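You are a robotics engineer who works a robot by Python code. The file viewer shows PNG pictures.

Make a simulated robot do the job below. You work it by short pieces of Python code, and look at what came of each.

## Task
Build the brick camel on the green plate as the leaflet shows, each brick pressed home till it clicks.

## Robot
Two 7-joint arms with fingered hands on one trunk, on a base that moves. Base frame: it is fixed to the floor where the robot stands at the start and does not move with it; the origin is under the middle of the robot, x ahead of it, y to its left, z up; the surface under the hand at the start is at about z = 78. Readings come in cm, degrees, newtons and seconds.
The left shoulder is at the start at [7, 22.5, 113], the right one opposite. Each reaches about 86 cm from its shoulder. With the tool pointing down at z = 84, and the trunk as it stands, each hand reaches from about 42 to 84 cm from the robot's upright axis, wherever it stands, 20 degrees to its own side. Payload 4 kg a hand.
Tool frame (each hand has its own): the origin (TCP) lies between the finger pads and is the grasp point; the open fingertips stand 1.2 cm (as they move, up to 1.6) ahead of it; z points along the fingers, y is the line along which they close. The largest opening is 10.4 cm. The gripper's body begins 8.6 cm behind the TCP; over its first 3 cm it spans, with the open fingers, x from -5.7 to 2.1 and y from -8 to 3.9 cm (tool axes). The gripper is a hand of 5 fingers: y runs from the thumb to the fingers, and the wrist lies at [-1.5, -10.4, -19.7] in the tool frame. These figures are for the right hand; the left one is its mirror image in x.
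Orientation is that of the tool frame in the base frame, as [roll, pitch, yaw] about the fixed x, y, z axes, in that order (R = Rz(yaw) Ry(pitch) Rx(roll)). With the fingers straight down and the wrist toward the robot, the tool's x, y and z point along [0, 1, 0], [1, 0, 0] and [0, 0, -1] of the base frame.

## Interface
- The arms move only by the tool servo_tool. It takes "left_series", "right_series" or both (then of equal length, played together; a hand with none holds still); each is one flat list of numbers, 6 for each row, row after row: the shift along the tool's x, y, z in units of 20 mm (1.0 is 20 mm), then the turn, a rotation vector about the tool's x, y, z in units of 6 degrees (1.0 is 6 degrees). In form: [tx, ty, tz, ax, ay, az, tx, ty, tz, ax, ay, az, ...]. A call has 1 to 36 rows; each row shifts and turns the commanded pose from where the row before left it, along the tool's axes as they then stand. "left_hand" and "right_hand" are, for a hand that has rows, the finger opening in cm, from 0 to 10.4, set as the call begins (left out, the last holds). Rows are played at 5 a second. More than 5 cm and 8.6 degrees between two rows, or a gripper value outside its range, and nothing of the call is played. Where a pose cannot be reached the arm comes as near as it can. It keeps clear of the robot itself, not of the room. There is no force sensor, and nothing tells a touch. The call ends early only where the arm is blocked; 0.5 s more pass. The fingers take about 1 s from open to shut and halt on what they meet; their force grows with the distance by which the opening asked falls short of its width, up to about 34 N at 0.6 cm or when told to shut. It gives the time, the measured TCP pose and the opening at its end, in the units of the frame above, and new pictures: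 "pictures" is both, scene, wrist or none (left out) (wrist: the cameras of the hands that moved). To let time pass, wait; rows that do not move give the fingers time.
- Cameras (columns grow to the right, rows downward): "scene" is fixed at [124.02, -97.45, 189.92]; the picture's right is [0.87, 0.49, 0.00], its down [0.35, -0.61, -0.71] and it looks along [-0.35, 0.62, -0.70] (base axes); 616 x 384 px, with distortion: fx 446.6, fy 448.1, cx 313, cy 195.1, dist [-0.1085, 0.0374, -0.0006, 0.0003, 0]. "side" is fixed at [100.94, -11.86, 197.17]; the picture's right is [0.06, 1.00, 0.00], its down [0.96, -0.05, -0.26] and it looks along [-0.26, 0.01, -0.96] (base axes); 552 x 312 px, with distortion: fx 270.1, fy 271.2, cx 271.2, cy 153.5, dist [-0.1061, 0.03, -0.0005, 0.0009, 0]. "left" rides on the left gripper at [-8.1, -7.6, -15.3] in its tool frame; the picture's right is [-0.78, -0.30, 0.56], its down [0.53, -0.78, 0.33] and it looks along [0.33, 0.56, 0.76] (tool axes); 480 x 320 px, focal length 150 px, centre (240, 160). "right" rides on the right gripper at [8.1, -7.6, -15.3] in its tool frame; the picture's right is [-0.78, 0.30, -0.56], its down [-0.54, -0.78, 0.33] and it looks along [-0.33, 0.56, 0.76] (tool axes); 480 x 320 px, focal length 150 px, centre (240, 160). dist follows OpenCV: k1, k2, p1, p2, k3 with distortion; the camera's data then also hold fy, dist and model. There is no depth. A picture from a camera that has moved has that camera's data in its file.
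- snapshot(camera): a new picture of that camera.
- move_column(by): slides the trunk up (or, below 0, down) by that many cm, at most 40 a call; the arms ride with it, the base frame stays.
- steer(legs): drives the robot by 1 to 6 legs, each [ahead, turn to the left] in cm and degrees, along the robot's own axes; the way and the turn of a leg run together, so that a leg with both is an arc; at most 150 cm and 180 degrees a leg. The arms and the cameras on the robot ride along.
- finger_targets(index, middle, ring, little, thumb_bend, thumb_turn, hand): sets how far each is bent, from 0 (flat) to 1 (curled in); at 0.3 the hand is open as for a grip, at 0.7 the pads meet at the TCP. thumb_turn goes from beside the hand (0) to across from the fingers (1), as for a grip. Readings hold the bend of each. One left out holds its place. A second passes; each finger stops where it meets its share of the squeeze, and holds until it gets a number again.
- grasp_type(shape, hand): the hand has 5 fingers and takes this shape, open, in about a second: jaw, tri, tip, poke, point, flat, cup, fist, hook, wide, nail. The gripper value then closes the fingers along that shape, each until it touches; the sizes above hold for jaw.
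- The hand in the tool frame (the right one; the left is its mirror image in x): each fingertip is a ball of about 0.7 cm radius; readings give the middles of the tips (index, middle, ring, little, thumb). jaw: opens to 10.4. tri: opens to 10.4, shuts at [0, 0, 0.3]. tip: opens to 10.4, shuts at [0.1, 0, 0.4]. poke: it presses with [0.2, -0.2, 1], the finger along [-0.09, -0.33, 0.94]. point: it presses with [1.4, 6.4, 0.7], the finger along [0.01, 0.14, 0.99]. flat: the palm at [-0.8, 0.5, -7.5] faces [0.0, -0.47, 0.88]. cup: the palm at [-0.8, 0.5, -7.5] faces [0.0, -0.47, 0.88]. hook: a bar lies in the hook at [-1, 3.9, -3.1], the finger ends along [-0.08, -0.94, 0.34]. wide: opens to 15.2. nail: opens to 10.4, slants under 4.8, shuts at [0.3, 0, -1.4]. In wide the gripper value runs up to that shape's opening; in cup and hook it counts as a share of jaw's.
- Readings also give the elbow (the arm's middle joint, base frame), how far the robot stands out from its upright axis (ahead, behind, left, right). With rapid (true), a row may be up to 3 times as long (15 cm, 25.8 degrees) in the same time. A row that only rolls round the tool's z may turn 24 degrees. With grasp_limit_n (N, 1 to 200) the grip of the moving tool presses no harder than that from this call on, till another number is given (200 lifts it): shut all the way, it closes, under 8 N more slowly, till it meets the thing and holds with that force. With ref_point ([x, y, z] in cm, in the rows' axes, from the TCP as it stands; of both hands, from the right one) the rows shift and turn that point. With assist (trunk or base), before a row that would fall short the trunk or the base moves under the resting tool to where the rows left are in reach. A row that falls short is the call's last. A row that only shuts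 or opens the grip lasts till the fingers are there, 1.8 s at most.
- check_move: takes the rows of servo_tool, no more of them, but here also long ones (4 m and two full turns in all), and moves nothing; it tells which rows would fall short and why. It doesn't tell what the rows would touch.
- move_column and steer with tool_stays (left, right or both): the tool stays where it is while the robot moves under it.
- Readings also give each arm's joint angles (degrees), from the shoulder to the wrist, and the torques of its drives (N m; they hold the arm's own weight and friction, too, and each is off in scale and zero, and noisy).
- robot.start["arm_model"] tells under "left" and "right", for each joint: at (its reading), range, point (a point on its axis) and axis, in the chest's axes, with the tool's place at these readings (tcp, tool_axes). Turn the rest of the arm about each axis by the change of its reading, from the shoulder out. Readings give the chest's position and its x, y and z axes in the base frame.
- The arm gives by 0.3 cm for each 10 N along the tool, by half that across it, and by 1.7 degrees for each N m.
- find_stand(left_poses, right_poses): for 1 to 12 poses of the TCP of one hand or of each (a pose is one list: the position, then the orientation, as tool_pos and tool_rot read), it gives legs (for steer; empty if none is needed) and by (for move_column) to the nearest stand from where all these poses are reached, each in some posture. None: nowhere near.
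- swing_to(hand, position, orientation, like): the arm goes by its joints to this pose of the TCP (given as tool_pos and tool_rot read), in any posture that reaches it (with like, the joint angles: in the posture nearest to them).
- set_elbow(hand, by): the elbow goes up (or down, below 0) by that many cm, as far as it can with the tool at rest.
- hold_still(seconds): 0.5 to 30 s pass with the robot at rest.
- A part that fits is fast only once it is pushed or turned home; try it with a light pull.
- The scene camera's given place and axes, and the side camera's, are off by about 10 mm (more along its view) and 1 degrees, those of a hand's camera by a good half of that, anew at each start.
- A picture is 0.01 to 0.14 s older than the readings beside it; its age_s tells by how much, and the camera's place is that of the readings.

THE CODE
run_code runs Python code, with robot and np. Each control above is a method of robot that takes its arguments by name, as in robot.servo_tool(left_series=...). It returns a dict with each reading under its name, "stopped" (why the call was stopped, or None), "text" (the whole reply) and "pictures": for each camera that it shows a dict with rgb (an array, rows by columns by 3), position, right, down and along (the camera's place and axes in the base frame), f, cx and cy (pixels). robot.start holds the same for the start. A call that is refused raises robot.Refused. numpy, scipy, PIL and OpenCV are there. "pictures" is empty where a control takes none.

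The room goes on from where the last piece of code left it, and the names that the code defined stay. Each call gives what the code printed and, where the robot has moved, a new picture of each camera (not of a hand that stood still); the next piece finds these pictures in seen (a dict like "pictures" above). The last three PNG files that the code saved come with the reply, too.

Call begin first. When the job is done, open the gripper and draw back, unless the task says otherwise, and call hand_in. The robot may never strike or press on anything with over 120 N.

Request:
begin()

```text
The code runs in /workdir/runs/start0.
t: 0.0
left_tool_pos: [54.87, 26.9, 100.83]
left_tool_rot: [-180.0, 0.0, 90.0]
left_gripper_width: 10.37
left_shape: jaw
left_bend: [0.3, 0.3, 0.3, 0.3, 0.3, 0.97]
left_fingertips: [[-0.59, 5.78, 0.24], [1.11, 5.9, 0.4], [2.89, 6.08, 0.07], [4.34, 5.77, -1.86], [-0.02, -5.89, 0.15]]
left_joint angles: [55.9, 46.8, -29.5, 113.3, 50.9, -101.7, 37.7]
left_joint torques: [11.3, 5.86, 3.8, 1.52, -0.59, 0.51, 0.0]
left_elbow: [27.35, 45.52, 101.36]
right_tool_pos: [59.43, -19.02, 104.78]
right_tool_rot: [-180.0, 0.0, 90.0]
right_gripper_width: 10.38
right_shape: jaw
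right_bend: [0.3, 0.3, 0.3, 0.3, 0.3, 0.97]
right_fingertips: [[0.56, 5.83, 0.29], [-1.1, 5.92, 0.34], [-2.79, 5.9, 0.0], [-4.31, 5.7, -1.89], [-0.02, -5.9, 0.2]]
right_joint angles: [77.0, 38.6, -50.7, 101.5, -125.9, 98.9, -133.4]
right_joint torques: [21.06, -1.16, 8.52, -0.47, -0.37, -0.7, 0.18]
right_elbow: [33.75, -41.64, 108.46]
trunk travel left (down, up): [-62.5, 31.5]
robot x, y, heading: [-0.13, 0.01, -0.1]
stands out: [67.1, 27.0, 54.0, 49.9]
chest position: [0.02, -0.05, 112.95]
chest axes: [[1.0, 0.0, -0.0002], [0.0, 1.0, 0.0], [0.0002, 0.0, 1.0]]
at 0 s; pictures: scene, right, left, side
```

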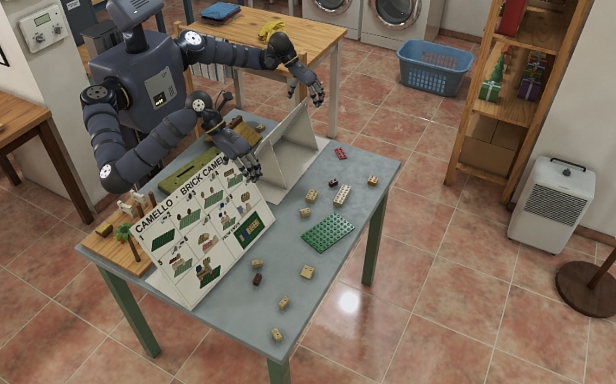

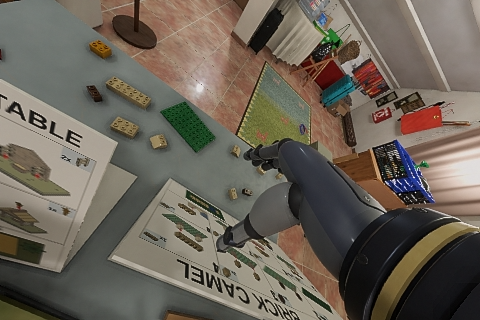

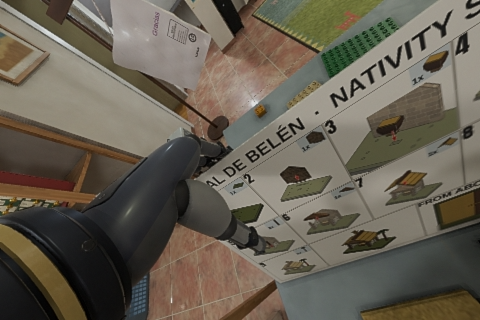

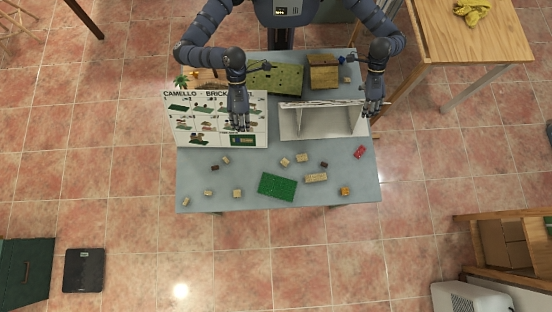

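```python
import numpy as np, cv2, os
from PIL import Image
print(robot.start.keys())
P=robot.start['pictures']
for k,v in P.items():
    print(k,{a:(b if a!='rgb' else b.shape) for a,b in v.items()})
print(robot.start['arm_model'])
def up(img,box,s,name):
    x0,y0,x1,y1=box
    im=cv2.resize(np.ascontiguousarray(img[y0:y1,x0:x1]),None,fx=s,fy=s,interpolation=cv2.INTER_CUBIC)
    Image.fromarray(im).save(name)
up(P['scene']['rgb'],(110,130,410,360),4,'a.png')
up(P['side']['rgb'],(150,40,400,225),5,'b.png')
up(P['scene']['rgb'],(0,0,616,384),2,'c.png')
print(os.listdir('.'))
```

```text
dict_keys(['stopped', 'text', 't', 'left_tool_pos', 'left_tool_rot', 'left_gripper_width', 'left_shape', 'left_bend', 'left_fingertips', 'left_joint angles', 'left_joint torques', 'left_elbow', 'right_tool_pos', 'right_tool_rot', 'right_gripper_width', 'right_shape', 'right_bend', 'right_fingertips', 'right_joint angles', 'right_joint torques', 'right_elbow', 'trunk travel left (down, up)', 'robot x, y, heading', 'stands out', 'chest position', 'chest axes', 'pictures', 'arm_model'])
scene {'position': array([124.02, -97.45, 189.92]), 'right': array([0.8702, 0.4927, 0.    ]), 'down': array([ 0.3454, -0.6101, -0.713 ]), 'along': array([-0.3513,  0.6205, -0.7011]), 'f': 446.6, 'cx': 313.0, 'cy': 195.1, 'fy': 448.1, 'dist': array([-0.1085,  0.0374, -0.0006,  0.0003,  0.    ]), 'model': 'radial', 'age_s': 0.04, 'rgb': (384, 616, 3)}
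right {'position': array([ 51.82, -10.98, 120.05]), 'right': array([ 0.2961, -0.7761,  0.5568]), 'down': array([-0.7768, -0.5349, -0.3325]), 'along': array([ 0.5559, -0.3341, -0.7612]), 'f': 149.8, 'cx': 240.0, 'cy': 160.0, 'age_s': 0.038, 'rgb': (320, 480, 3)}
left {'position': array([ 47.1 ,  18.72, 116.02]), 'right': array([-0.2968, -0.7774, -0.5545]), 'down': array([-0.7774,  0.534 , -0.3326]), 'along': array([ 0.5546,  0.3323, -0.7629]), 'f': 149.8, 'cx': 240.0, 'cy': 160.0, 'age_s': 0.034, 'rgb': (320, 480, 3)}
side {'position': array([100.94, -11.86, 197.17]), 'right': array([0.0564, 0.9984, 0.    ]), 'down': array([ 0.9631, -0.0544, -0.2637]), 'along': array([-0.2633,  0.0149, -0.9646]), 'f': 270.1, 'cx': 271.2, 'cy': 153.5, 'fy': 271.2, 'dist': array([-0.1061,  0.03  , -0.0005,  0.0009,  0.    ]), 'model': 'radial', 'age_s': 0.046, 'rgb': (312, 552, 3)}
{'left': {'at': [55.85, 46.84, -29.49, 113.29, 50.9, -101.69, 37.65], 'range': [[-66.0, 170.0], [-23.0, 147.0], [-147.0, 147.0], [2.0, 144.0], [-164.0, 164.0], [-115.0, 115.0], [-172.0, 172.0]], 'point': [[6.98, 15.5, 0.01], [6.98, 22.5, 0.01], [12.58, 29.72, -3.79], [27.23, 45.89, -11.62], [33.83, 41.04, -5.68], [44.33, 28.44, 7.57], [47.64, 28.44, 3.17]], 'axis': [[0.0, -1.0, 0.0], [0.5612, 0.0, 0.8277], [-0.5662, -0.7294, 0.3839], [0.2493, -0.5954, -0.7638], [-0.4978, 0.5977, -0.6284], [-0.4875, -0.7922, -0.3672], [-0.6016, -0.0001, 0.7988]], 'slides': [False, False, False, False, False, False, False], 'tcp': [54.77, 26.94, -12.16], 'tool_axes': [[-0.0006, 1.0, -0.0003], [1.0, 0.0006, -0.0003], [-0.0003, -0.0003, -1.0]]}, 'right': {'at': [77.03, 38.57, -50.75, 101.48, -125.88, 98.95, -133.44], 'range': [[-66.0, 170.0], [-23.0, 147.0], [-147.0, 147.0], [2.0, 144.0], [-164.0, 164.0], [-115.0, 115.0], [-172.0, 172.0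]], 'point': [[6.98, -15.5, 0.01], [6.98, -22.5, 0.01], [14.52, -28.68, -1.73], [33.35, -41.87, -4.76], [39.53, -35.73, 0.39], [48.99, -20.61, 11.63], [52.3, -20.61, 7.23]], 'axis': [[0.0, -1.0, 0.0], [-0.2242, 0.0, -0.9745], [0.762, -0.6234, -0.1753], [-0.2109, -0.4948, 0.843], [0.4485, 0.7173, 0.5332], [-0.5802, 0.6874, -0.4368], [0.6018, 0.0005, -0.7986]], 'slides': [False, False, False, False, False, False, False], 'tcp': [59.43, -19.1, -8.1], 'tool_axes': [[-0.0005, 1.0, 0.0003], [1.0, 0.0005, 0.0], [0.0, 0.0003, -1.0]]}}
['now.json', '.link', '.new', 'a.png', '.mark', 'c.png', '.shown', 'printed.txt', 'pics', 'b.png']
at 0 s; pictures: a.png, b.png, c.png
```

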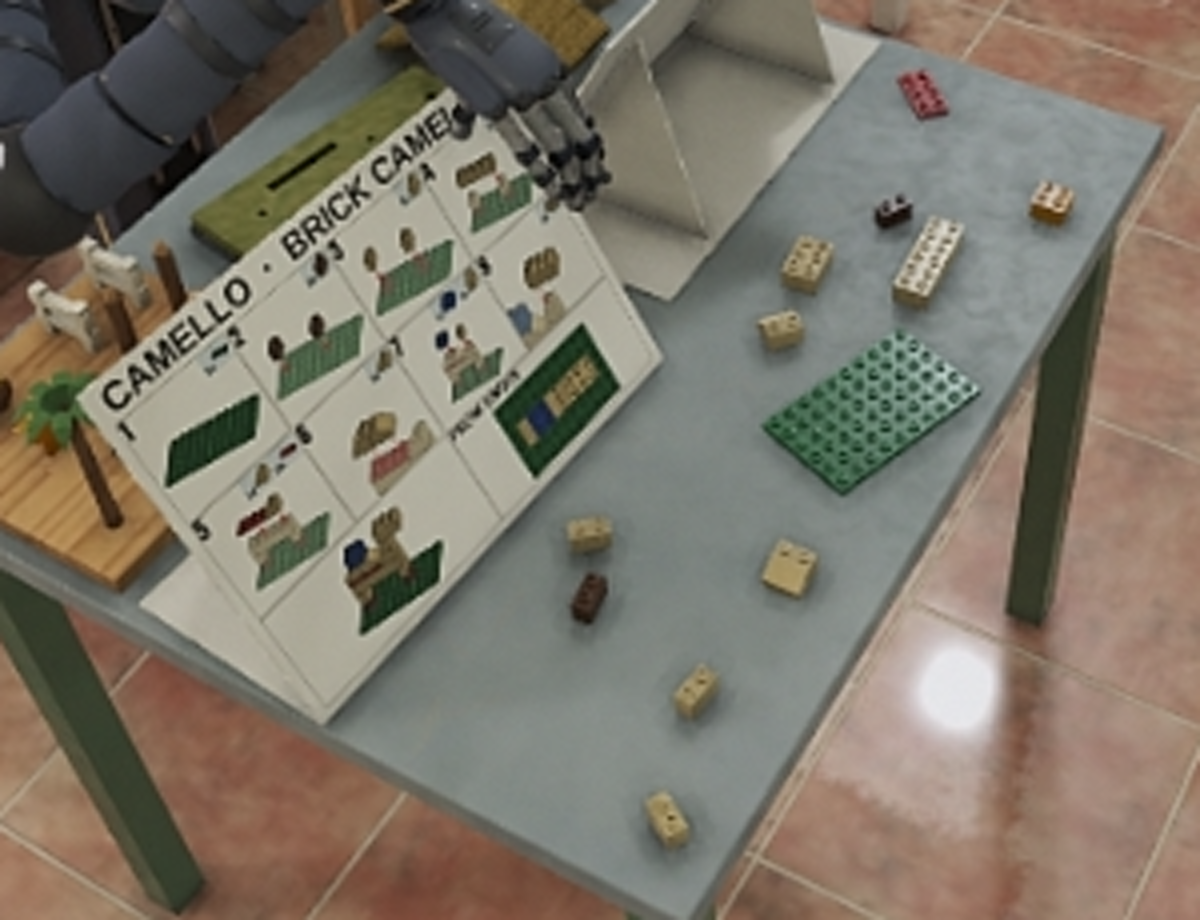

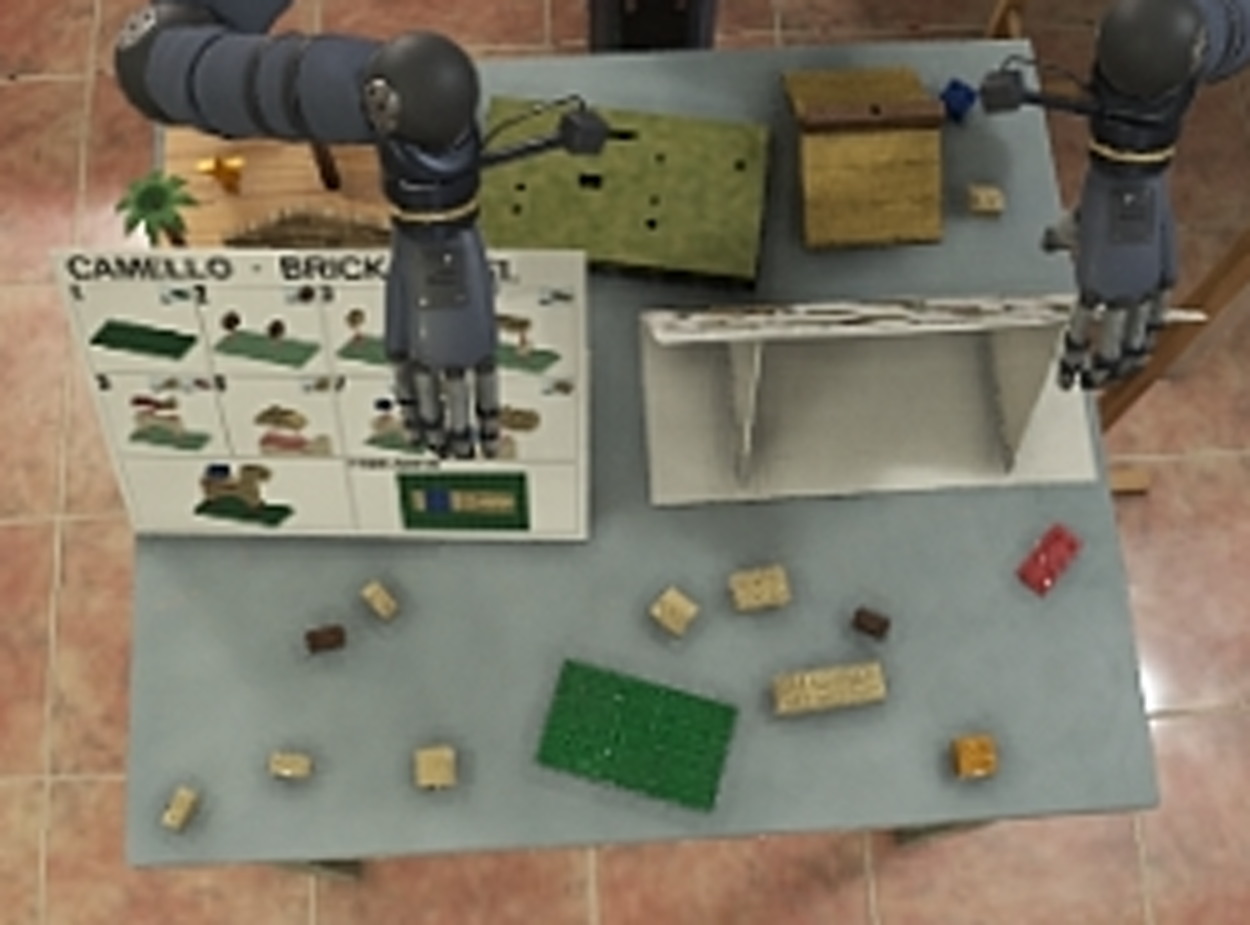

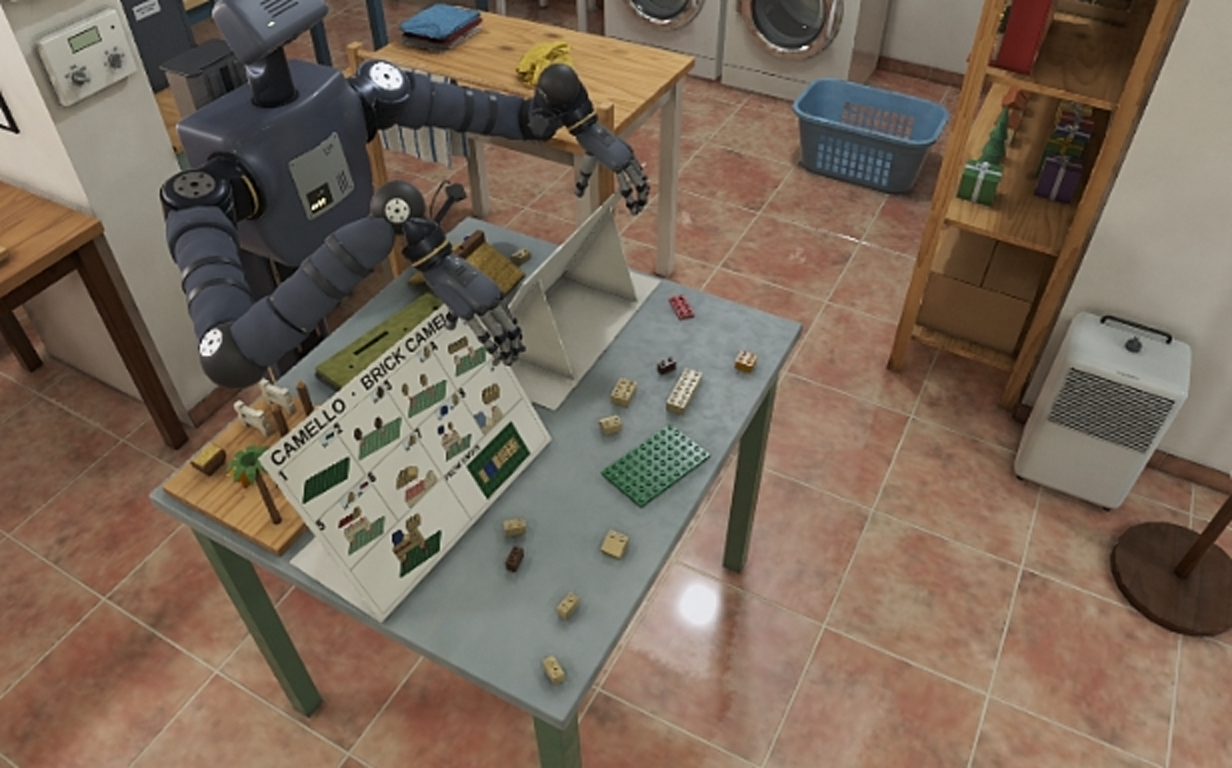

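```python
from scipy.spatial.transform import Rotation as Rot
def proj(c,Pts):
    Pts=np.atleast_2d(np.asarray(Pts,float))-c['position']
    x=Pts@c['right'];y=Pts@c['down'];z=Pts@c['along']
    x=x/z;y=y/z
    if 'dist' in c:
        k1,k2,p1,p2,k3=c['dist'];r2=x*x+y*y
        s=1+k1*r2+k2*r2*r2+k3*r2**3
        x,y=x*s+2*p1*x*y+p2*(r2+2*x*x),y*s+p1*(r2+2*y*y)+2*p2*x*y
    uv=np.stack([c['cx']+c['f']*x,c['cy']+c.get('fy',c['f'])*y],1)
    uv[z<=0]=-1e4
    return uv
def ray(c,u,v):
    x=(u-c['cx'])/c['f'];y=(v-c['cy'])/c.get('fy',c['f'])
    if 'dist' in c:
        K=np.array([[c['f'],0,c['cx']],[0,c['fy'],c['cy']],[0,0,1]])
        x,y=cv2.undistortPoints(np.array([[[u,v]]],float),K,np.array(c['dist']))[0,0]
    d=x*c['right']+y*c['down']+c['along'];return d/np.linalg.norm(d)
def bp(c,u,v,z):
    d=ray(c,u,v);return c['position']+d*(z-c['position'][2])/d[2]
def tri(obs):
    A=np.zeros((3,3));b=np.zeros(3)
    for c,u,v in obs:
        d=ray(c,u,v);M=np.eye(3)-np.outer(d,d);A+=M;b+=M@c['position']
    return np.linalg.solve(A,b)
def warp(c,o,ex,ey,W,H,s):
    # plane point = o + ex*(col/s) + ey*(row/s)
    cc,rr=np.meshgrid(np.arange(int(W*s)),np.arange(int(H*s)))
    Pts=np.asarray(o)+cc.reshape(-1,1)/s*np.asarray(ex)+rr.reshape(-1,1)/s*np.asarray(ey)
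    uv=proj(c,Pts).astype(np.float32).reshape(cc.shape+(2,))
    return cv2.remap(np.ascontiguousarray(c['rgb']),uv[...,0],uv[...,1],cv2.INTER_CUBIC)
def topmap(c,x0,x1,y0,y1,z,s,step=10,name=None):
    # columns: y grows to the right; rows: x grows downward (like the side camera)
    im=warp(c,[x0,y0,z],[0,1,0],[1,0,0],y1-y0,x1-x0,s)
    if step:
        ov=im.copy()
        for x in np.arange(np.ceil(x0/step)*step,x1,step):
            r=int(round((x-x0)*s));cv2.line(ov,(0,r),(im.shape[1],r),(255,255,0),1)
        for y in np.arange(np.ceil(y0/step)*step,y1,step):
            r=int(round((y-y0)*s));cv2.line(ov,(r,0),(r,im.shape[0]),(255,255,0),1)
        im=cv2.addWeighted(im,0.7,ov,0.3,0)
        for x in np.arange(np.ceil(x0/step)*step,x1,step):
            r=int(round((x-x0)*s));cv2.putText(im,'%g'%x,(2,r-2),0,0.45,(255,255,0),1)
        for y in np.arange(np.ceil(y0/step)*step,y1,step):
            r=int(round((y-y0)*s));cv2.putText(im,'%g'%y,(r+2,12),0,0.45,(255,255,0),1)
    if name: Image.fromarray(im).save(name)
    return im
topmap(P['side'],10,110,-70,50,78,9,10,'a.png')
topmap(P['side'],-80,170,-240,200,0,3,20,'b.png')
topmap(P['scene'],-100,220,-160,260,0,3,20,'c.png')
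print(tri([(P['scene'],400,162),(P['side'],381.5,200.6)]),tri([(P['scene'],284,362),(P['side'],175.5,212.5)]))
```

```text
[90.12777864 37.75224193 75.81836797] [ 91.82469832 -54.93900157  74.7943017 ]
at 0 s; pictures: a.png, b.png, c.png
```

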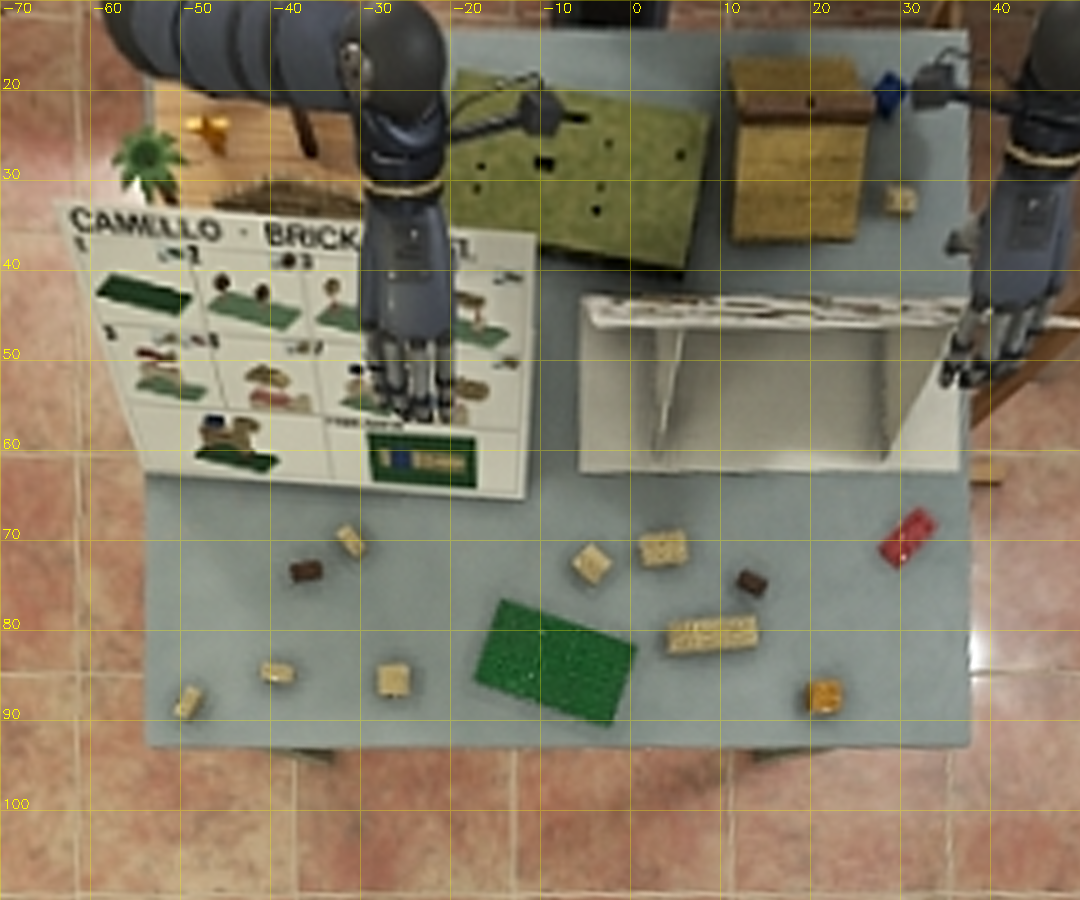

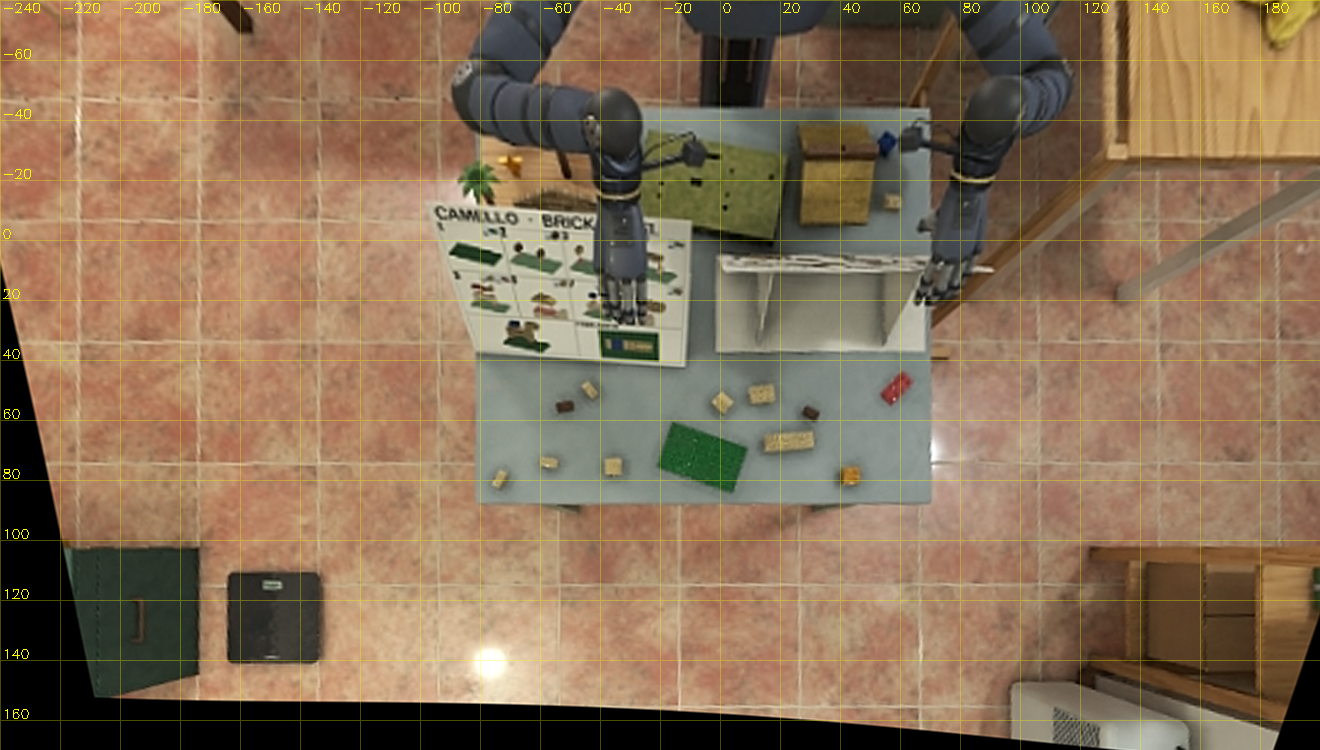

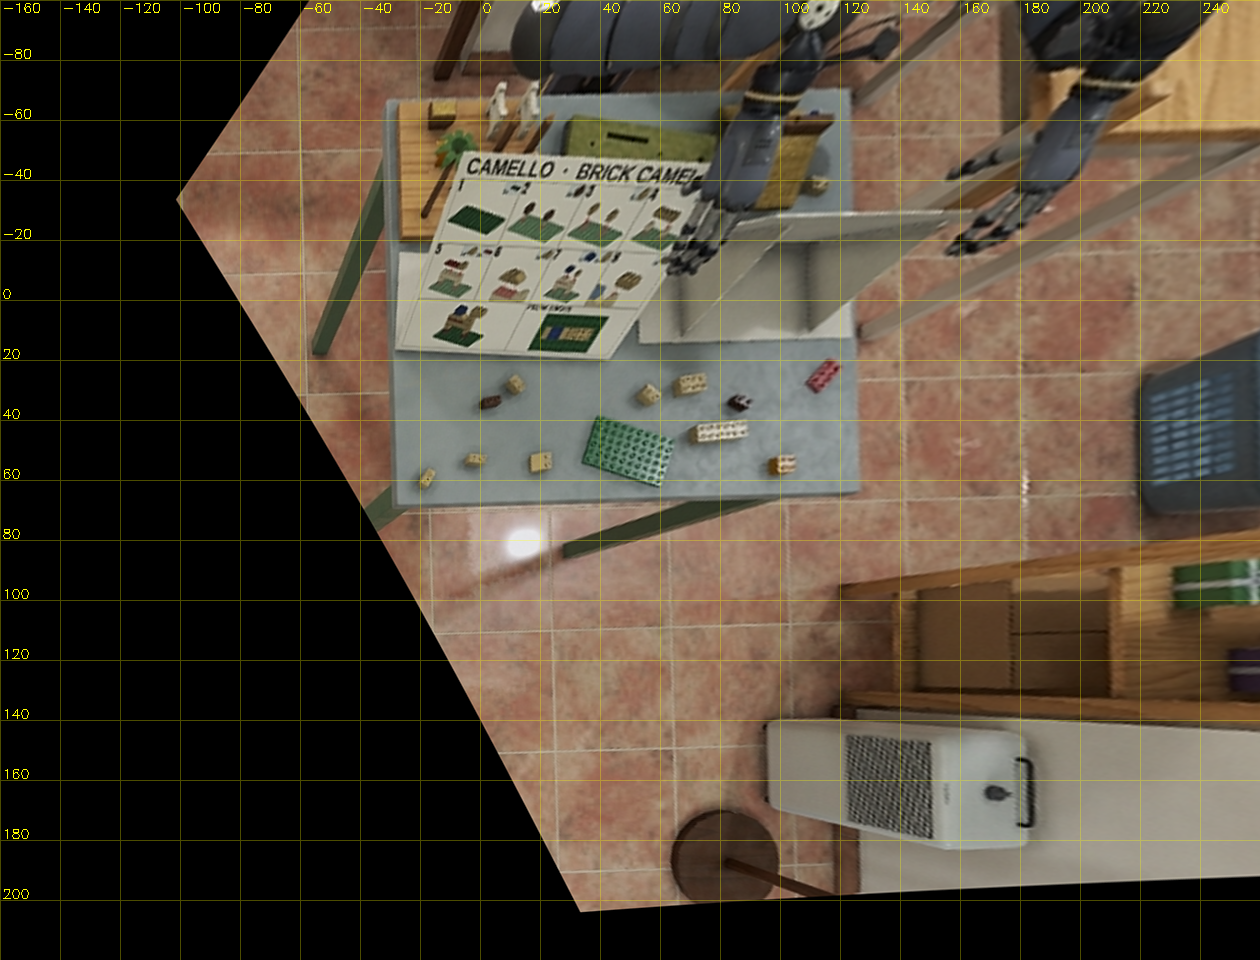

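```python
print('camel TL',tri([(P['scene'],130,229),(P['side'],160.5,90.5)]))
print('camel BL',tri([(P['scene'],192,310),(P['side'],177.5,147)]))
print('camel BR',tri([(P['scene'],275.5,220),(P['side'],267.5,148)]))
print('nat TR',tri([(P['scene'],307,98),(P['side'],390,103)]))
print('tan',tri([(P['scene'],260,128),(P['side'],347,80)]))
S=dict(robot.start)
def upd(r):
    global S
    S={k:v for k,v in r.items()}
    if r.get('stopped'): print('STOPPED:',r['stopped'])
    return r
def RM(rpy): return Rot.from_euler('xyz',rpy,degrees=True).as_matrix()
def RPY(R): return Rot.from_matrix(R).as_euler('xyz',degrees=True)
def pose(h,s=None):
    s=s or S
    return np.array(s[h+'_tool_pos'],float),RM(s[h+'_tool_rot'])
def rows_between(p0,R0,p1,R1,step=3.0,astep=7.0,n=None):
    rv=Rot.from_matrix(R0.T@R1).as_rotvec()
    if n is None: n=max(1,int(np.ceil(max(np.linalg.norm(p1-p0)/step,np.degrees(np.linalg.norm(rv))/astep))))
    rows=[];R=R0.copy();dR=Rot.from_rotvec(rv/n).as_matrix()
    for i in range(n):
        rows.append(list(R.T@((p1-p0)/n)/2.0)+list(np.degrees(rv/n)/6.0));R=R@dR
    return rows
def flat(rows): return [float(x) for r in rows for x in r]
def chk(h,p1,R1):
    p0,R0=pose(h);rows=rows_between(p0,R0,np.array(p1,float),R1,5,8.5)
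    if len(rows)>36: rows=rows_between(p0,R0,np.array(p1,float),R1,n=36)
    return robot.check_move(**{h+'_series':flat(rows)})
def goto(h,p1,R1=None,step=3.0,astep=7.0,grip=None,pictures='none',verbose=True,**kw):
    p0,R0=pose(h)
    if R1 is None: R1=R0
    p1=np.array(p1,float)
    rows=rows_between(p0,R0,p1,R1,step,astep)
    while rows:
        part,rows=rows[:36],rows[36:]
        a={h+'_series':flat(part)}
        if grip is not None: a[h+'_hand']=grip
        if not rows and pictures!='none': a['pictures']=pictures
        r=upd(robot.servo_tool(**a,**kw))
        if r['stopped']: break
    p,R=pose(h)
    if verbose: print(h,'at',p,np.round(RPY(R),1),'err',np.round(p-p1,2),round(np.degrees(np.linalg.norm(Rot.from_matrix(R1.T@R).as_rotvec())),2),'w',S[h+'_gripper_width'])
    return r
def snap(cam):
    r=robot.snapshot(camera=cam);return r['pictures'][cam]
r=robot.snapshot(camera='right');print(r.keys(),r['text'])
for h in ['left','right']:
    p,R=pose(h);c=P[h]
    print(h,R.T@(c['position']-p),R.T@c['right'],R.T@c['down'],R.T@c['along'])
```

```text
camel TL [ 44.63864155 -54.21630478 101.01860373]
camel BL [ 60.62977081 -55.06374848  75.1677317 ]
camel BR [ 62.75263446 -12.14702388  74.29484714]
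nat TR [45.45706839 44.63180056 86.21520823]
tan [26.63148109 31.63263692 72.38223005]
dict_keys(['stopped', 'text', 'taken', 'pictures']) taken
left [ -8.18  -7.77 -15.19] [-0.7774 -0.2968  0.5545] [ 0.534  -0.7774  0.3326] [0.3323 0.5546 0.7629]
right [  8.04  -7.61 -15.27] [-0.7761  0.2961 -0.5568] [-0.5349 -0.7768  0.3325] [-0.3341  0.5559  0.7612]
at 0 s; pictures: none, as the robot has not moved
```

```python
CAM={}
for h in ['left','right']:
    p,R=pose(h,robot.start);c=P[h]
    CAM[h]=(R.T@(c['position']-p),R.T@np.stack([c['right'],c['down'],c['along']],1))
r=upd(robot.move_column(by=10));print(r['text'])
def Rx(a):return Rot.from_euler('x',a,degrees=True).as_matrix()
def Ry(a):return Rot.from_euler('y',a,degrees=True).as_matrix()
def Rz(a):return Rot.from_euler('z',a,degrees=True).as_matrix()
RD=RM([-180,0,90])
def camat(h,p,R):
    t,Rc=CAM[h];M=R@Rc
    return dict(position=np.array(p)+R@t,right=M[:,0],down=M[:,1],along=M[:,2],f=149.8,cx=240.,cy=160.)
LC=np.array([[45,-54,102],[47,-12,102],[63,-12,77],[61,-54,77]])
for yaw in [0,-30,-60]:
  for pit in [20,40]:
    R=Rz(yaw)@Ry(pit)@RD
    cp=np.array([68,-22,114.]);p=cp-R@CAM['right'][0]
    c=camat('right',p,R)
    print(yaw,pit,np.round(p,1),np.round(proj(c,LC)).tolist(),chk('right',p,R)['text'][:300])
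```

```text
t: 1.8
left_tool_pos: [54.87, 26.97, 110.79]
left_tool_rot: [-180.0, 0.0, 90.0]
left_gripper_width: 10.37
left_shape: jaw
left_bend: [0.3, 0.3, 0.3, 0.3, 0.3, 0.97]
left_fingertips: [[-0.59, 5.78, 0.24], [1.11, 5.9, 0.4], [2.89, 6.08, 0.07], [4.34, 5.77, -1.86], [-0.02, -5.89, 0.15]]
left_joint angles: [56.1, 46.8, -29.4, 113.2, 51.0, -101.9, 37.6]
left_joint torques: [11.55, 5.67, 3.85, 1.11, -0.46, 0.42, 0.02]
left_elbow: [27.34, 45.98, 111.27]
right_tool_pos: [59.63, -19.09, 114.84]
right_tool_rot: [-179.9, 0.0, 90.0]
right_gripper_width: 10.38
right_shape: jaw
right_bend: [0.3, 0.3, 0.3, 0.3, 0.3, 0.97]
right_fingertips: [[0.56, 5.83, 0.29], [-1.1, 5.92, 0.34], [-2.79, 5.9, 0.0], [-4.31, 5.7, -1.89], [-0.02, -5.9, 0.2]]
right_joint angles: [77.2, 38.3, -50.5, 101.2, -125.9, 99.3, -133.7]
right_joint torques: [22.29, -1.72, 8.31, -0.32, -0.34, -0.59, 0.12]
right_elbow: [33.36, -41.98, 118.12]
trunk travel left (down, up): [-72.5, 21.5]
robot x, y, heading: [-0.13, 0.01, -0.1]
stands out: [67.2, 27.0, 54.0, 49.8]
chest position: [-0.01, 0.01, 122.77]
chest axes: [[1.0, 0.0, -0.0006], [0.0, 1.0, -0.0001], [0.0006, 0.0001, 1.0]]
0 20 [ 69.9 -30.   97. ] [[327.0, 518.0], [-1440.0, 1118.0], [106.0, 163.0], [261.0, 248.0]] every row is in reach
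right fingertips at the last pose, as now bent (base frame): [[75.1, -29.4, 94.9], [75.2, -31.1, 94.7], [75.3, -32.8, 95.1], [75.8, -34.3, 97.0], [64.2, -30.0, 98.9]]
0 40 [ 64.  -30.   97.4] [[295.0, 370.0], [-129.0, 300.0], [148.0, 111.0], [279.0, 205.0]] every row is in reach
right fingertips at the last pose, as now bent (base frame): [[68.1, -29.4, 93.5], [68.1, -31.1, 93.4], [68.4, -32.8, 93.7], [69.5, -34.3, 95.3], [59.2, -30.0, 101.1]]
-30 20 [ 65.7 -29.9  97. ] [[394.0, 322.0], [-162.0, 745.0], [112.0, 193.0], [283.0, 192.0]] every row is in reach
right fingertips at the last pose, as now bent (base frame): [[70.4, -32.1, 94.8], [69.6, -33.6, 94.7], [68.9, -35.1, 95.1], [68.6, -36.7, 96.9], [60.6, -27.1, 98.9]]
-30 40 [ 60.5 -27.   97.4] [[394.0, 289.0], [72.0, 348.0], [155.0, 138.0], [312.0, 159.0]] every row is in reach
right fingertips at the last pose, as now bent (base frame): [[64.4, -28.6, 93.5], [63.5, -30.0, 93.4], [62.9, -31.6, 93.7], [63.1, -33.5, 95.3], [56.3, -24.6, 101.1]]
-60 20 [ 62.  -27.7  97. ] [[408.0, 194.0], [184.0, 508.0], [135.0, 213.0], [281.0, 138.0]] every row is in reach
right fingertips at the last pose, as now bent (base frame): [[65.0, -32.0, 94.8], [63.6, -32.9, 94.7], [62.2, -33.9, 95.1], [61.1, -35.1, 96.9], [59.0, -22.8, 98.9]]
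-60 40 [ 59.  -22.6  97.4] [[472.0, 181.0], [206.0, 334.0], [173.0, 158.0], [323.0, 98.0]] every row is in reach
right fingertips at the last pose, as now bent (base frame): [[61.6, -26.0, 93.5], [60.1, -26.8, 93.4], [58.7, -27.9, 93.7], [58.0, -29.6, 95.2], [56.6, -18.6, 101.1]]
at 2 s; pictures: scene, right, left, side
```

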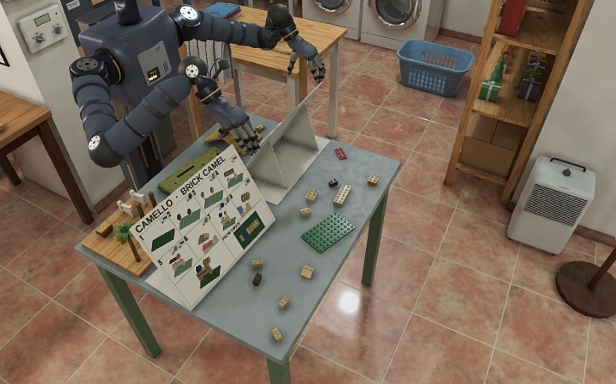

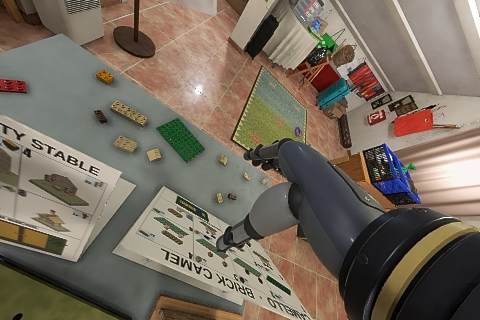

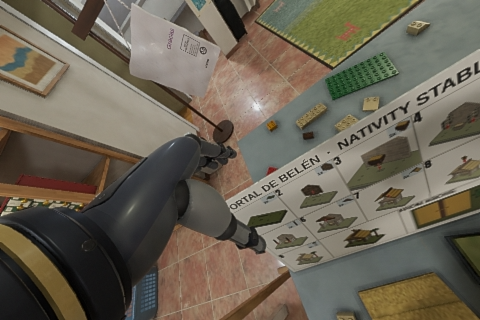

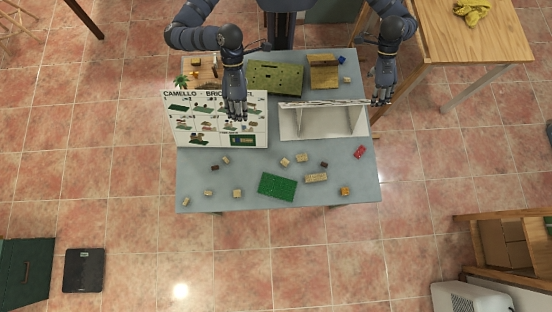

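```python
for cpx in [72,76,80]:
  for yaw,pit in [(-30,35),(-45,35),(-30,45)]:
    R=Rz(yaw)@Ry(pit)@RD
    cp=np.array([cpx,-28,116.]);p=cp-R@CAM['right'][0]
    c=camat('right',p,R)
    print(cpx,yaw,pit,np.round(p,1),np.round(proj(c,LC)).tolist(),chk('right',p,R)['text'][:200].replace('\n',' '))
```

```text
72 -30 35 [ 65.8 -33.7  99.1] [[348.0, 312.0], [-27.0, 423.0], [117.0, 166.0], [281.0, 177.0]] every row is in reach right fingertips at the last pose, as now bent (base frame): [[69.9, -35.5, 95.6], [69.1, -37.0, 95.5], [68.4, -38.5, 95.8], [68.5, -40.3, 97.5], [61.4, -31.2, 102.4]]
72 -45 35 [ 64.5 -31.9  99.1] [[384.0, 266.0], [84.0, 413.0], [133.0, 182.0], [290.0, 155.0]] every row is in reach right fingertips at the last pose, as now bent (base frame): [[68.0, -34.7, 95.6], [66.9, -35.9, 95.5], [65.8, -37.3, 95.8], [65.4, -39.0, 97.5], [60.9, -28.4, 102.4]]
72 -30 45 [ 63.3 -32.3  99.8] [[348.0, 290.0], [49.0, 321.0], [139.0, 139.0], [295.0, 160.0]] every row is in reach right fingertips at the last pose, as now bent (base frame): [[66.8, -33.7, 95.6], [66.0, -35.1, 95.4], [65.4, -36.8, 95.7], [65.6, -38.7, 97.2], [59.4, -30.1, 103.9]]
76 -30 35 [ 69.8 -33.7  99.1] [[344.0, 332.0], [-19.0, 456.0], [118.0, 183.0], [279.0, 190.0]] right hand would fall short: row 6 (row 6: the arm is stretched; short by 1.4 cm and 3.0 degrees; no clear posture reaches the last pose from here; it does with the base 10.0 cm ahead and 0.0 to the l
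76 -45 35 [ 68.5 -31.9  99.1] [[382.0, 284.0], [99.0, 435.0], [138.0, 198.0], [291.0, 167.0]] every row is in reach right fingertips at the last pose, as now bent (base frame): [[72.1, -34.7, 95.6], [70.9, -35.9, 95.5], [69.8, -37.3, 95.8], [69.4, -39.0, 97.5], [64.9, -28.4, 102.4]]
76 -30 45 [ 67.3 -32.3  99.8] [[340.0, 305.0], [57.0, 342.0], [140.0, 156.0], [292.0, 172.0]] right hand would fall short: row 7 (row 7: the arm is stretched; short by 2.1 cm and 5.0 degrees; no clear posture reaches the last pose from here; it does with the base 10.0 cm ahead and 0.0 to the l
80 -30 35 [ 73.8 -33.7  99.1] [[339.0, 350.0], [-12.0, 487.0], [118.0, 200.0], [277.0, 202.0]] right hand would fall short: row 5, 6 (row 5: the arm is stretched; short by 0.6 cm and 1.0 degrees; no clear posture reaches the last pose from here; it does with the base 20.0 cm ahead and 0.0 to th
80 -45 35 [ 72.5 -31.9  99.1] [[381.0, 301.0], [112.0, 455.0], [143.0, 213.0], [291.0, 179.0]] right hand would fall short: row 7 (row 7: the arm is stretched; short by 2.9 cm and 7.0 degrees; no clear posture reaches the last pose from here; it does with the base 10.0 cm ahead and 0.0 to the l
80 -30 45 [ 71.3 -32.3  99.8] [[333.0, 318.0], [64.0, 360.0], [141.0, 171.0], [289.0, 184.0]] right hand would fall short: row 6, 7 (row 6: the arm is stretched; short by 1.7 cm and 4.0 degrees; no clear posture reaches the last pose from here; it does with the base 20.0 cm ahead and 0.0 to th
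at 2 s; pictures: scene, side
```

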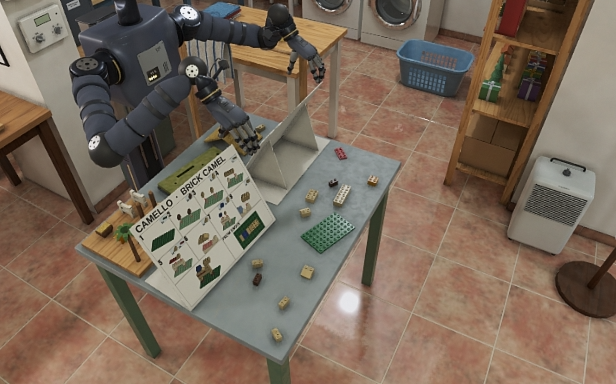

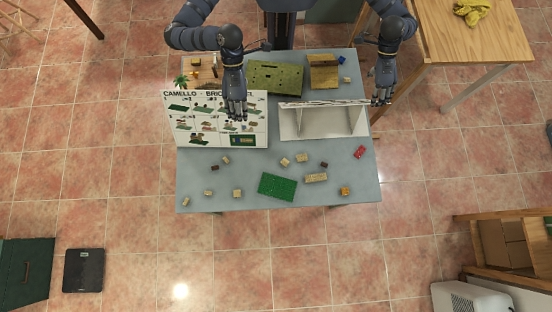

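```python
R=Rz(-30)@Ry(45)@RD
p=np.array([72,-28,116.])-R@CAM['right'][0]
goto('right',p+[0,0,10],R)
goto('right',p,R)
c=snap('right')
def leaf(c,name,s=28,o=(44,-57,103.5),ex=(0.05,1,0),ey=(0.55,-0.03,-0.835),W=48,H=34):
    ex=np.array(ex)/np.linalg.norm(ex);ey=np.array(ey)/np.linalg.norm(ey)
    im=warp(c,o,ex,ey,W,H,s);Image.fromarray(im).save(name);return im
leaf(c,'a.png')
LV=[c]
```

```text
right at [ 63.2  -32.24 109.83] [-135.2    0.    60. ] err [-0.09  0.01  0.01] 0.2 w 10.38
right at [ 63.18 -32.25  99.91] [-1.351e+02  1.000e-01  6.000e+01] err [-0.11  0.    0.09] 0.14 w 10.38
at 5 s; pictures: scene, right, side, a.png
```

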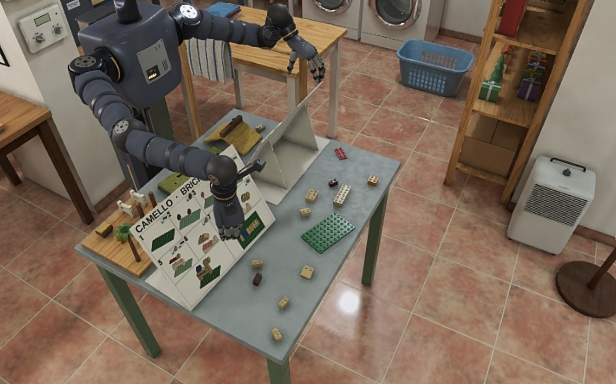

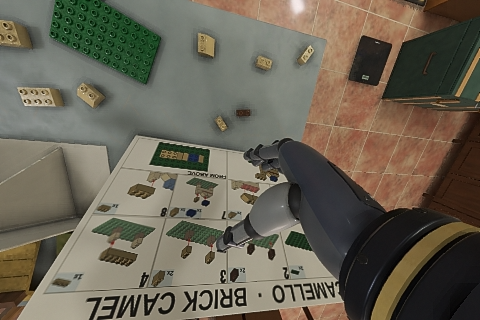

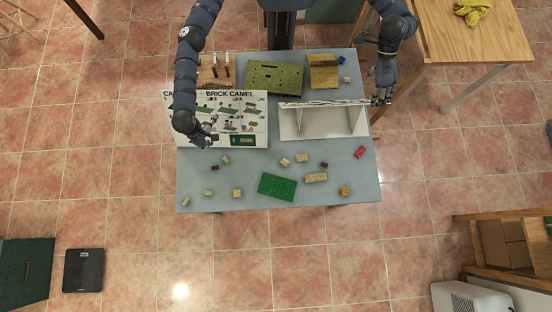

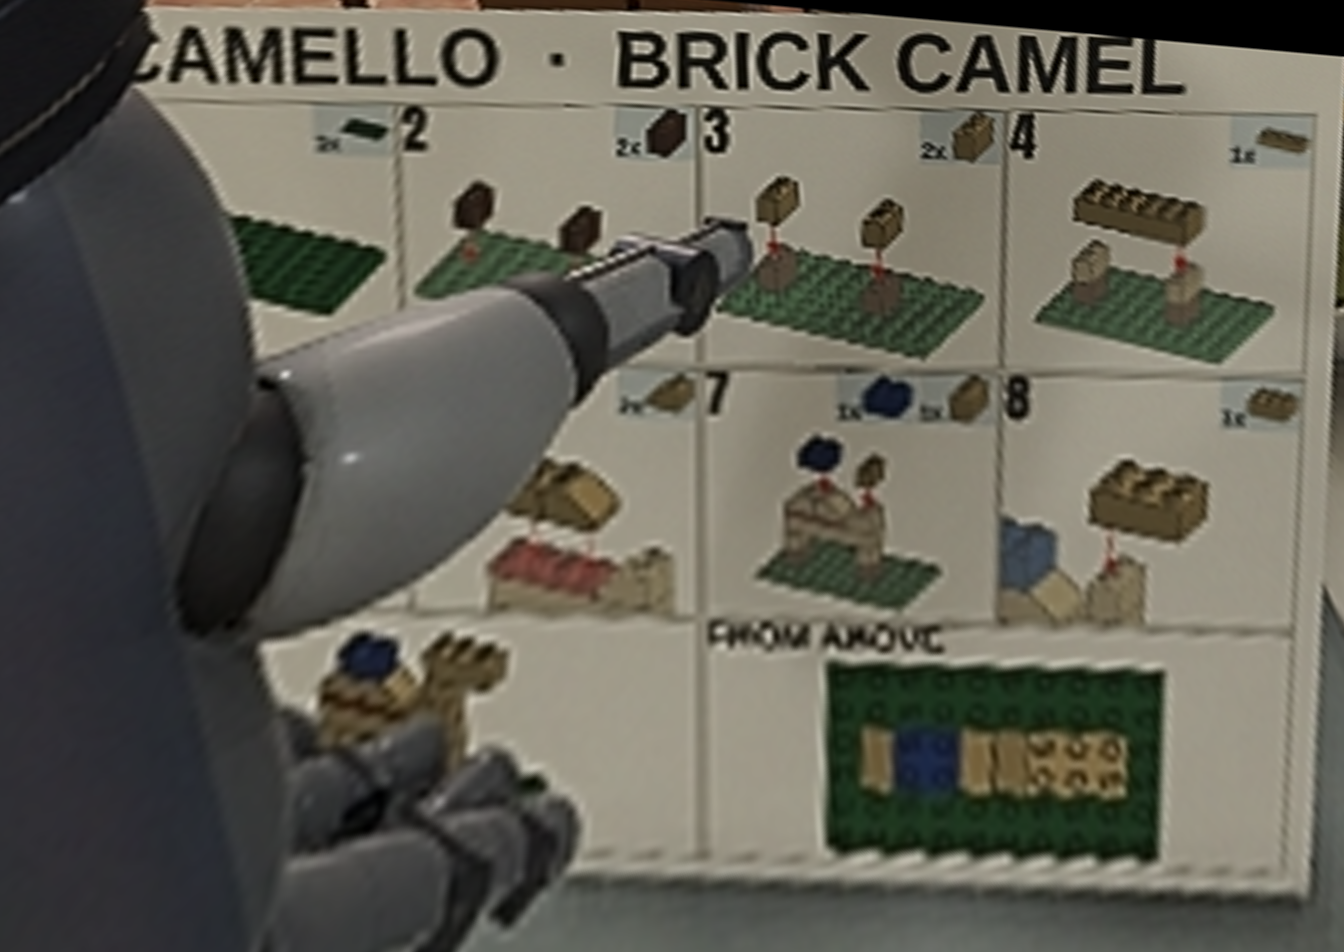

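```python
R=Rz(-30)@Ry(45)@RD
p=np.array([70,-48,114.])-R@CAM['right'][0]
print(chk('right',p,R)['text'])
goto('right',p,R)
c=snap('right');LV.append(c)
leaf(c,'a.png')
```

```text
right hand would fall short: row 2, 3, 4, 5 (row 2: the arm is stretched; short by 0.8 cm and 0.0 degrees; no clear posture reaches the last pose from here; it does with the base 20.0 cm ahead and 0.0 to the left; it does with the tool turned by [-15.0, -26.0, 0.0] degrees about the base axes; with assist the robot looks for a place from which the rows are in reach)
right fingertips at the last pose, as now bent (base frame): [[65.0, -53.6, 93.4], [64.1, -55.1, 93.2], [63.5, -56.7, 93.5], [63.8, -58.6, 95.0], [57.6, -50.1, 101.7]]
right at [ 62.22 -39.78  99.13] [-1.351e+02 -1.000e-01  6.000e+01] err [ 0.93 12.47  1.31] 0.14 w 10.38
at 6 s; pictures: scene, right, side, a.png
```

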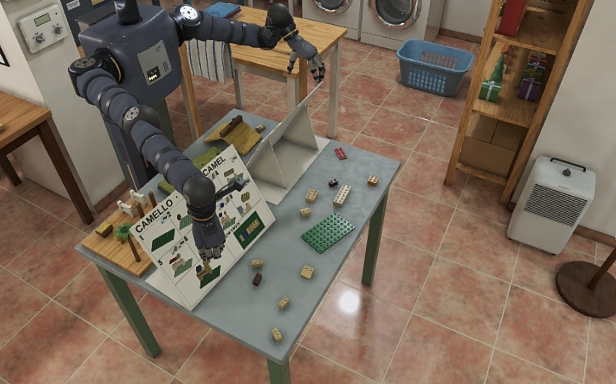

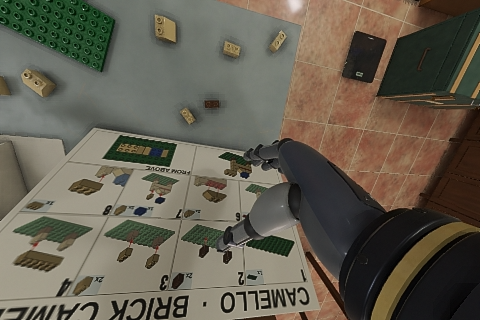

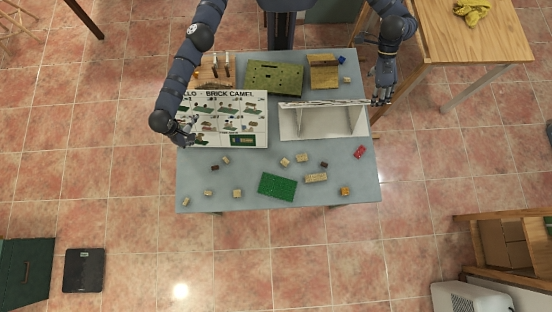

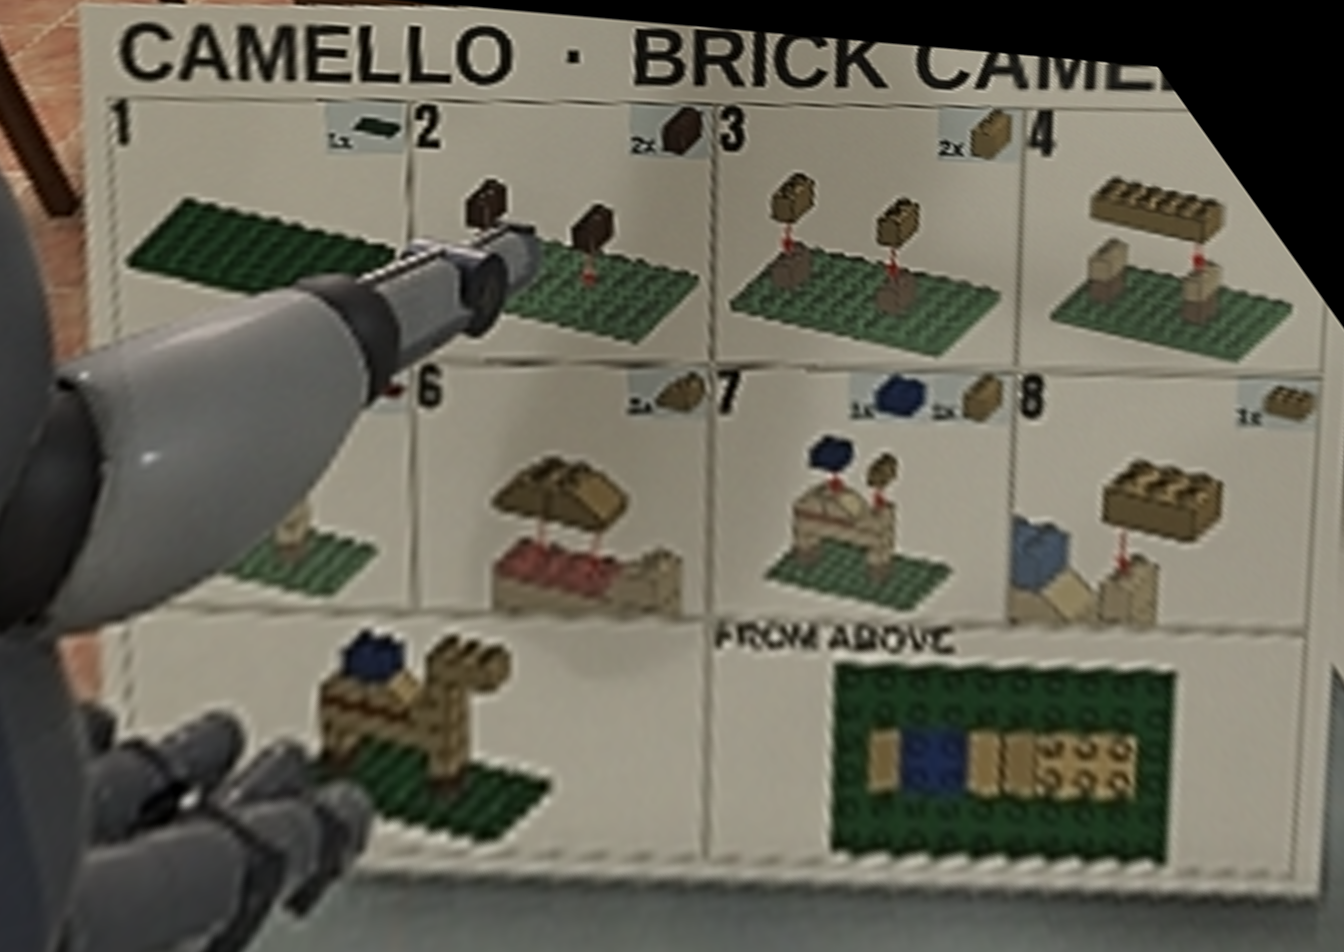

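```python
up(LV[0]['rgb'],(0,0,330,150),4,'b.png')
for yaw,pit,cp in [(-30,25,[68,-46,113]),(-45,25,[68,-46,113]),(-60,25,[68,-46,113]),(-45,15,[68,-46,113]),(-20,25,[66,-46,113])]:
    R=Rz(yaw)@Ry(pit)@RD
    p=np.array(cp)-R@CAM['right'][0]
    print(yaw,pit,np.round(p,1),proj(camat('right',p,R),[[54,-49,89]]).round(),chk('right',p,R)['text'][:300].replace('\n',' '))
```

```text
-30 25 [ 64.4 -53.2  95.9] [[195. 246.]] every row is in reach right fingertips at the last pose, as now bent (base frame): [[69.2, -55.3, 93.1], [68.4, -56.8, 93.0], [67.7, -58.3, 93.4], [67.4, -59.9, 95.2], [59.7, -50.5, 98.2]]
-45 25 [ 62.6 -52.   95.9] [[218. 235.]] every row is in reach right fingertips at the last pose, as now bent (base frame): [[66.7, -55.3, 93.2], [65.6, -56.5, 93.0], [64.5, -57.8, 93.4], [63.9, -59.3, 95.2], [58.8, -48.2, 98.2]]
-60 25 [ 61.3 -50.4  95.9] [[236. 220.]] every row is in reach right fingertips at the last pose, as now bent (base frame): [[64.4, -54.6, 93.2], [63.0, -55.5, 93.0], [61.6, -56.5, 93.4], [60.6, -57.8, 95.2], [58.6, -45.8, 98.2]]
-45 15 [ 64.7 -54.1  96.3] [[206. 265.]] every row is in reach right fingertips at the last pose, as now bent (base frame): [[69.1, -57.6, 94.4], [67.9, -58.9, 94.3], [66.8, -60.2, 94.7], [66.0, -61.4, 96.6], [60.7, -50.1, 97.6]]
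-20 25 [ 63.7 -53.7  95.9] [[181. 237.]] right hand would fall short: row 3 (row 3: joint 7 at its end (1 is at the shoulder); short by 4.9 cm and 7.0 degrees; another posture of the arm reaches the last pose; with assist the robot looks for a place from which the rows are in reach) right fingertips at the last pose, as now bent (base fram
at 6 s; pictures: scene, side, b.png
```

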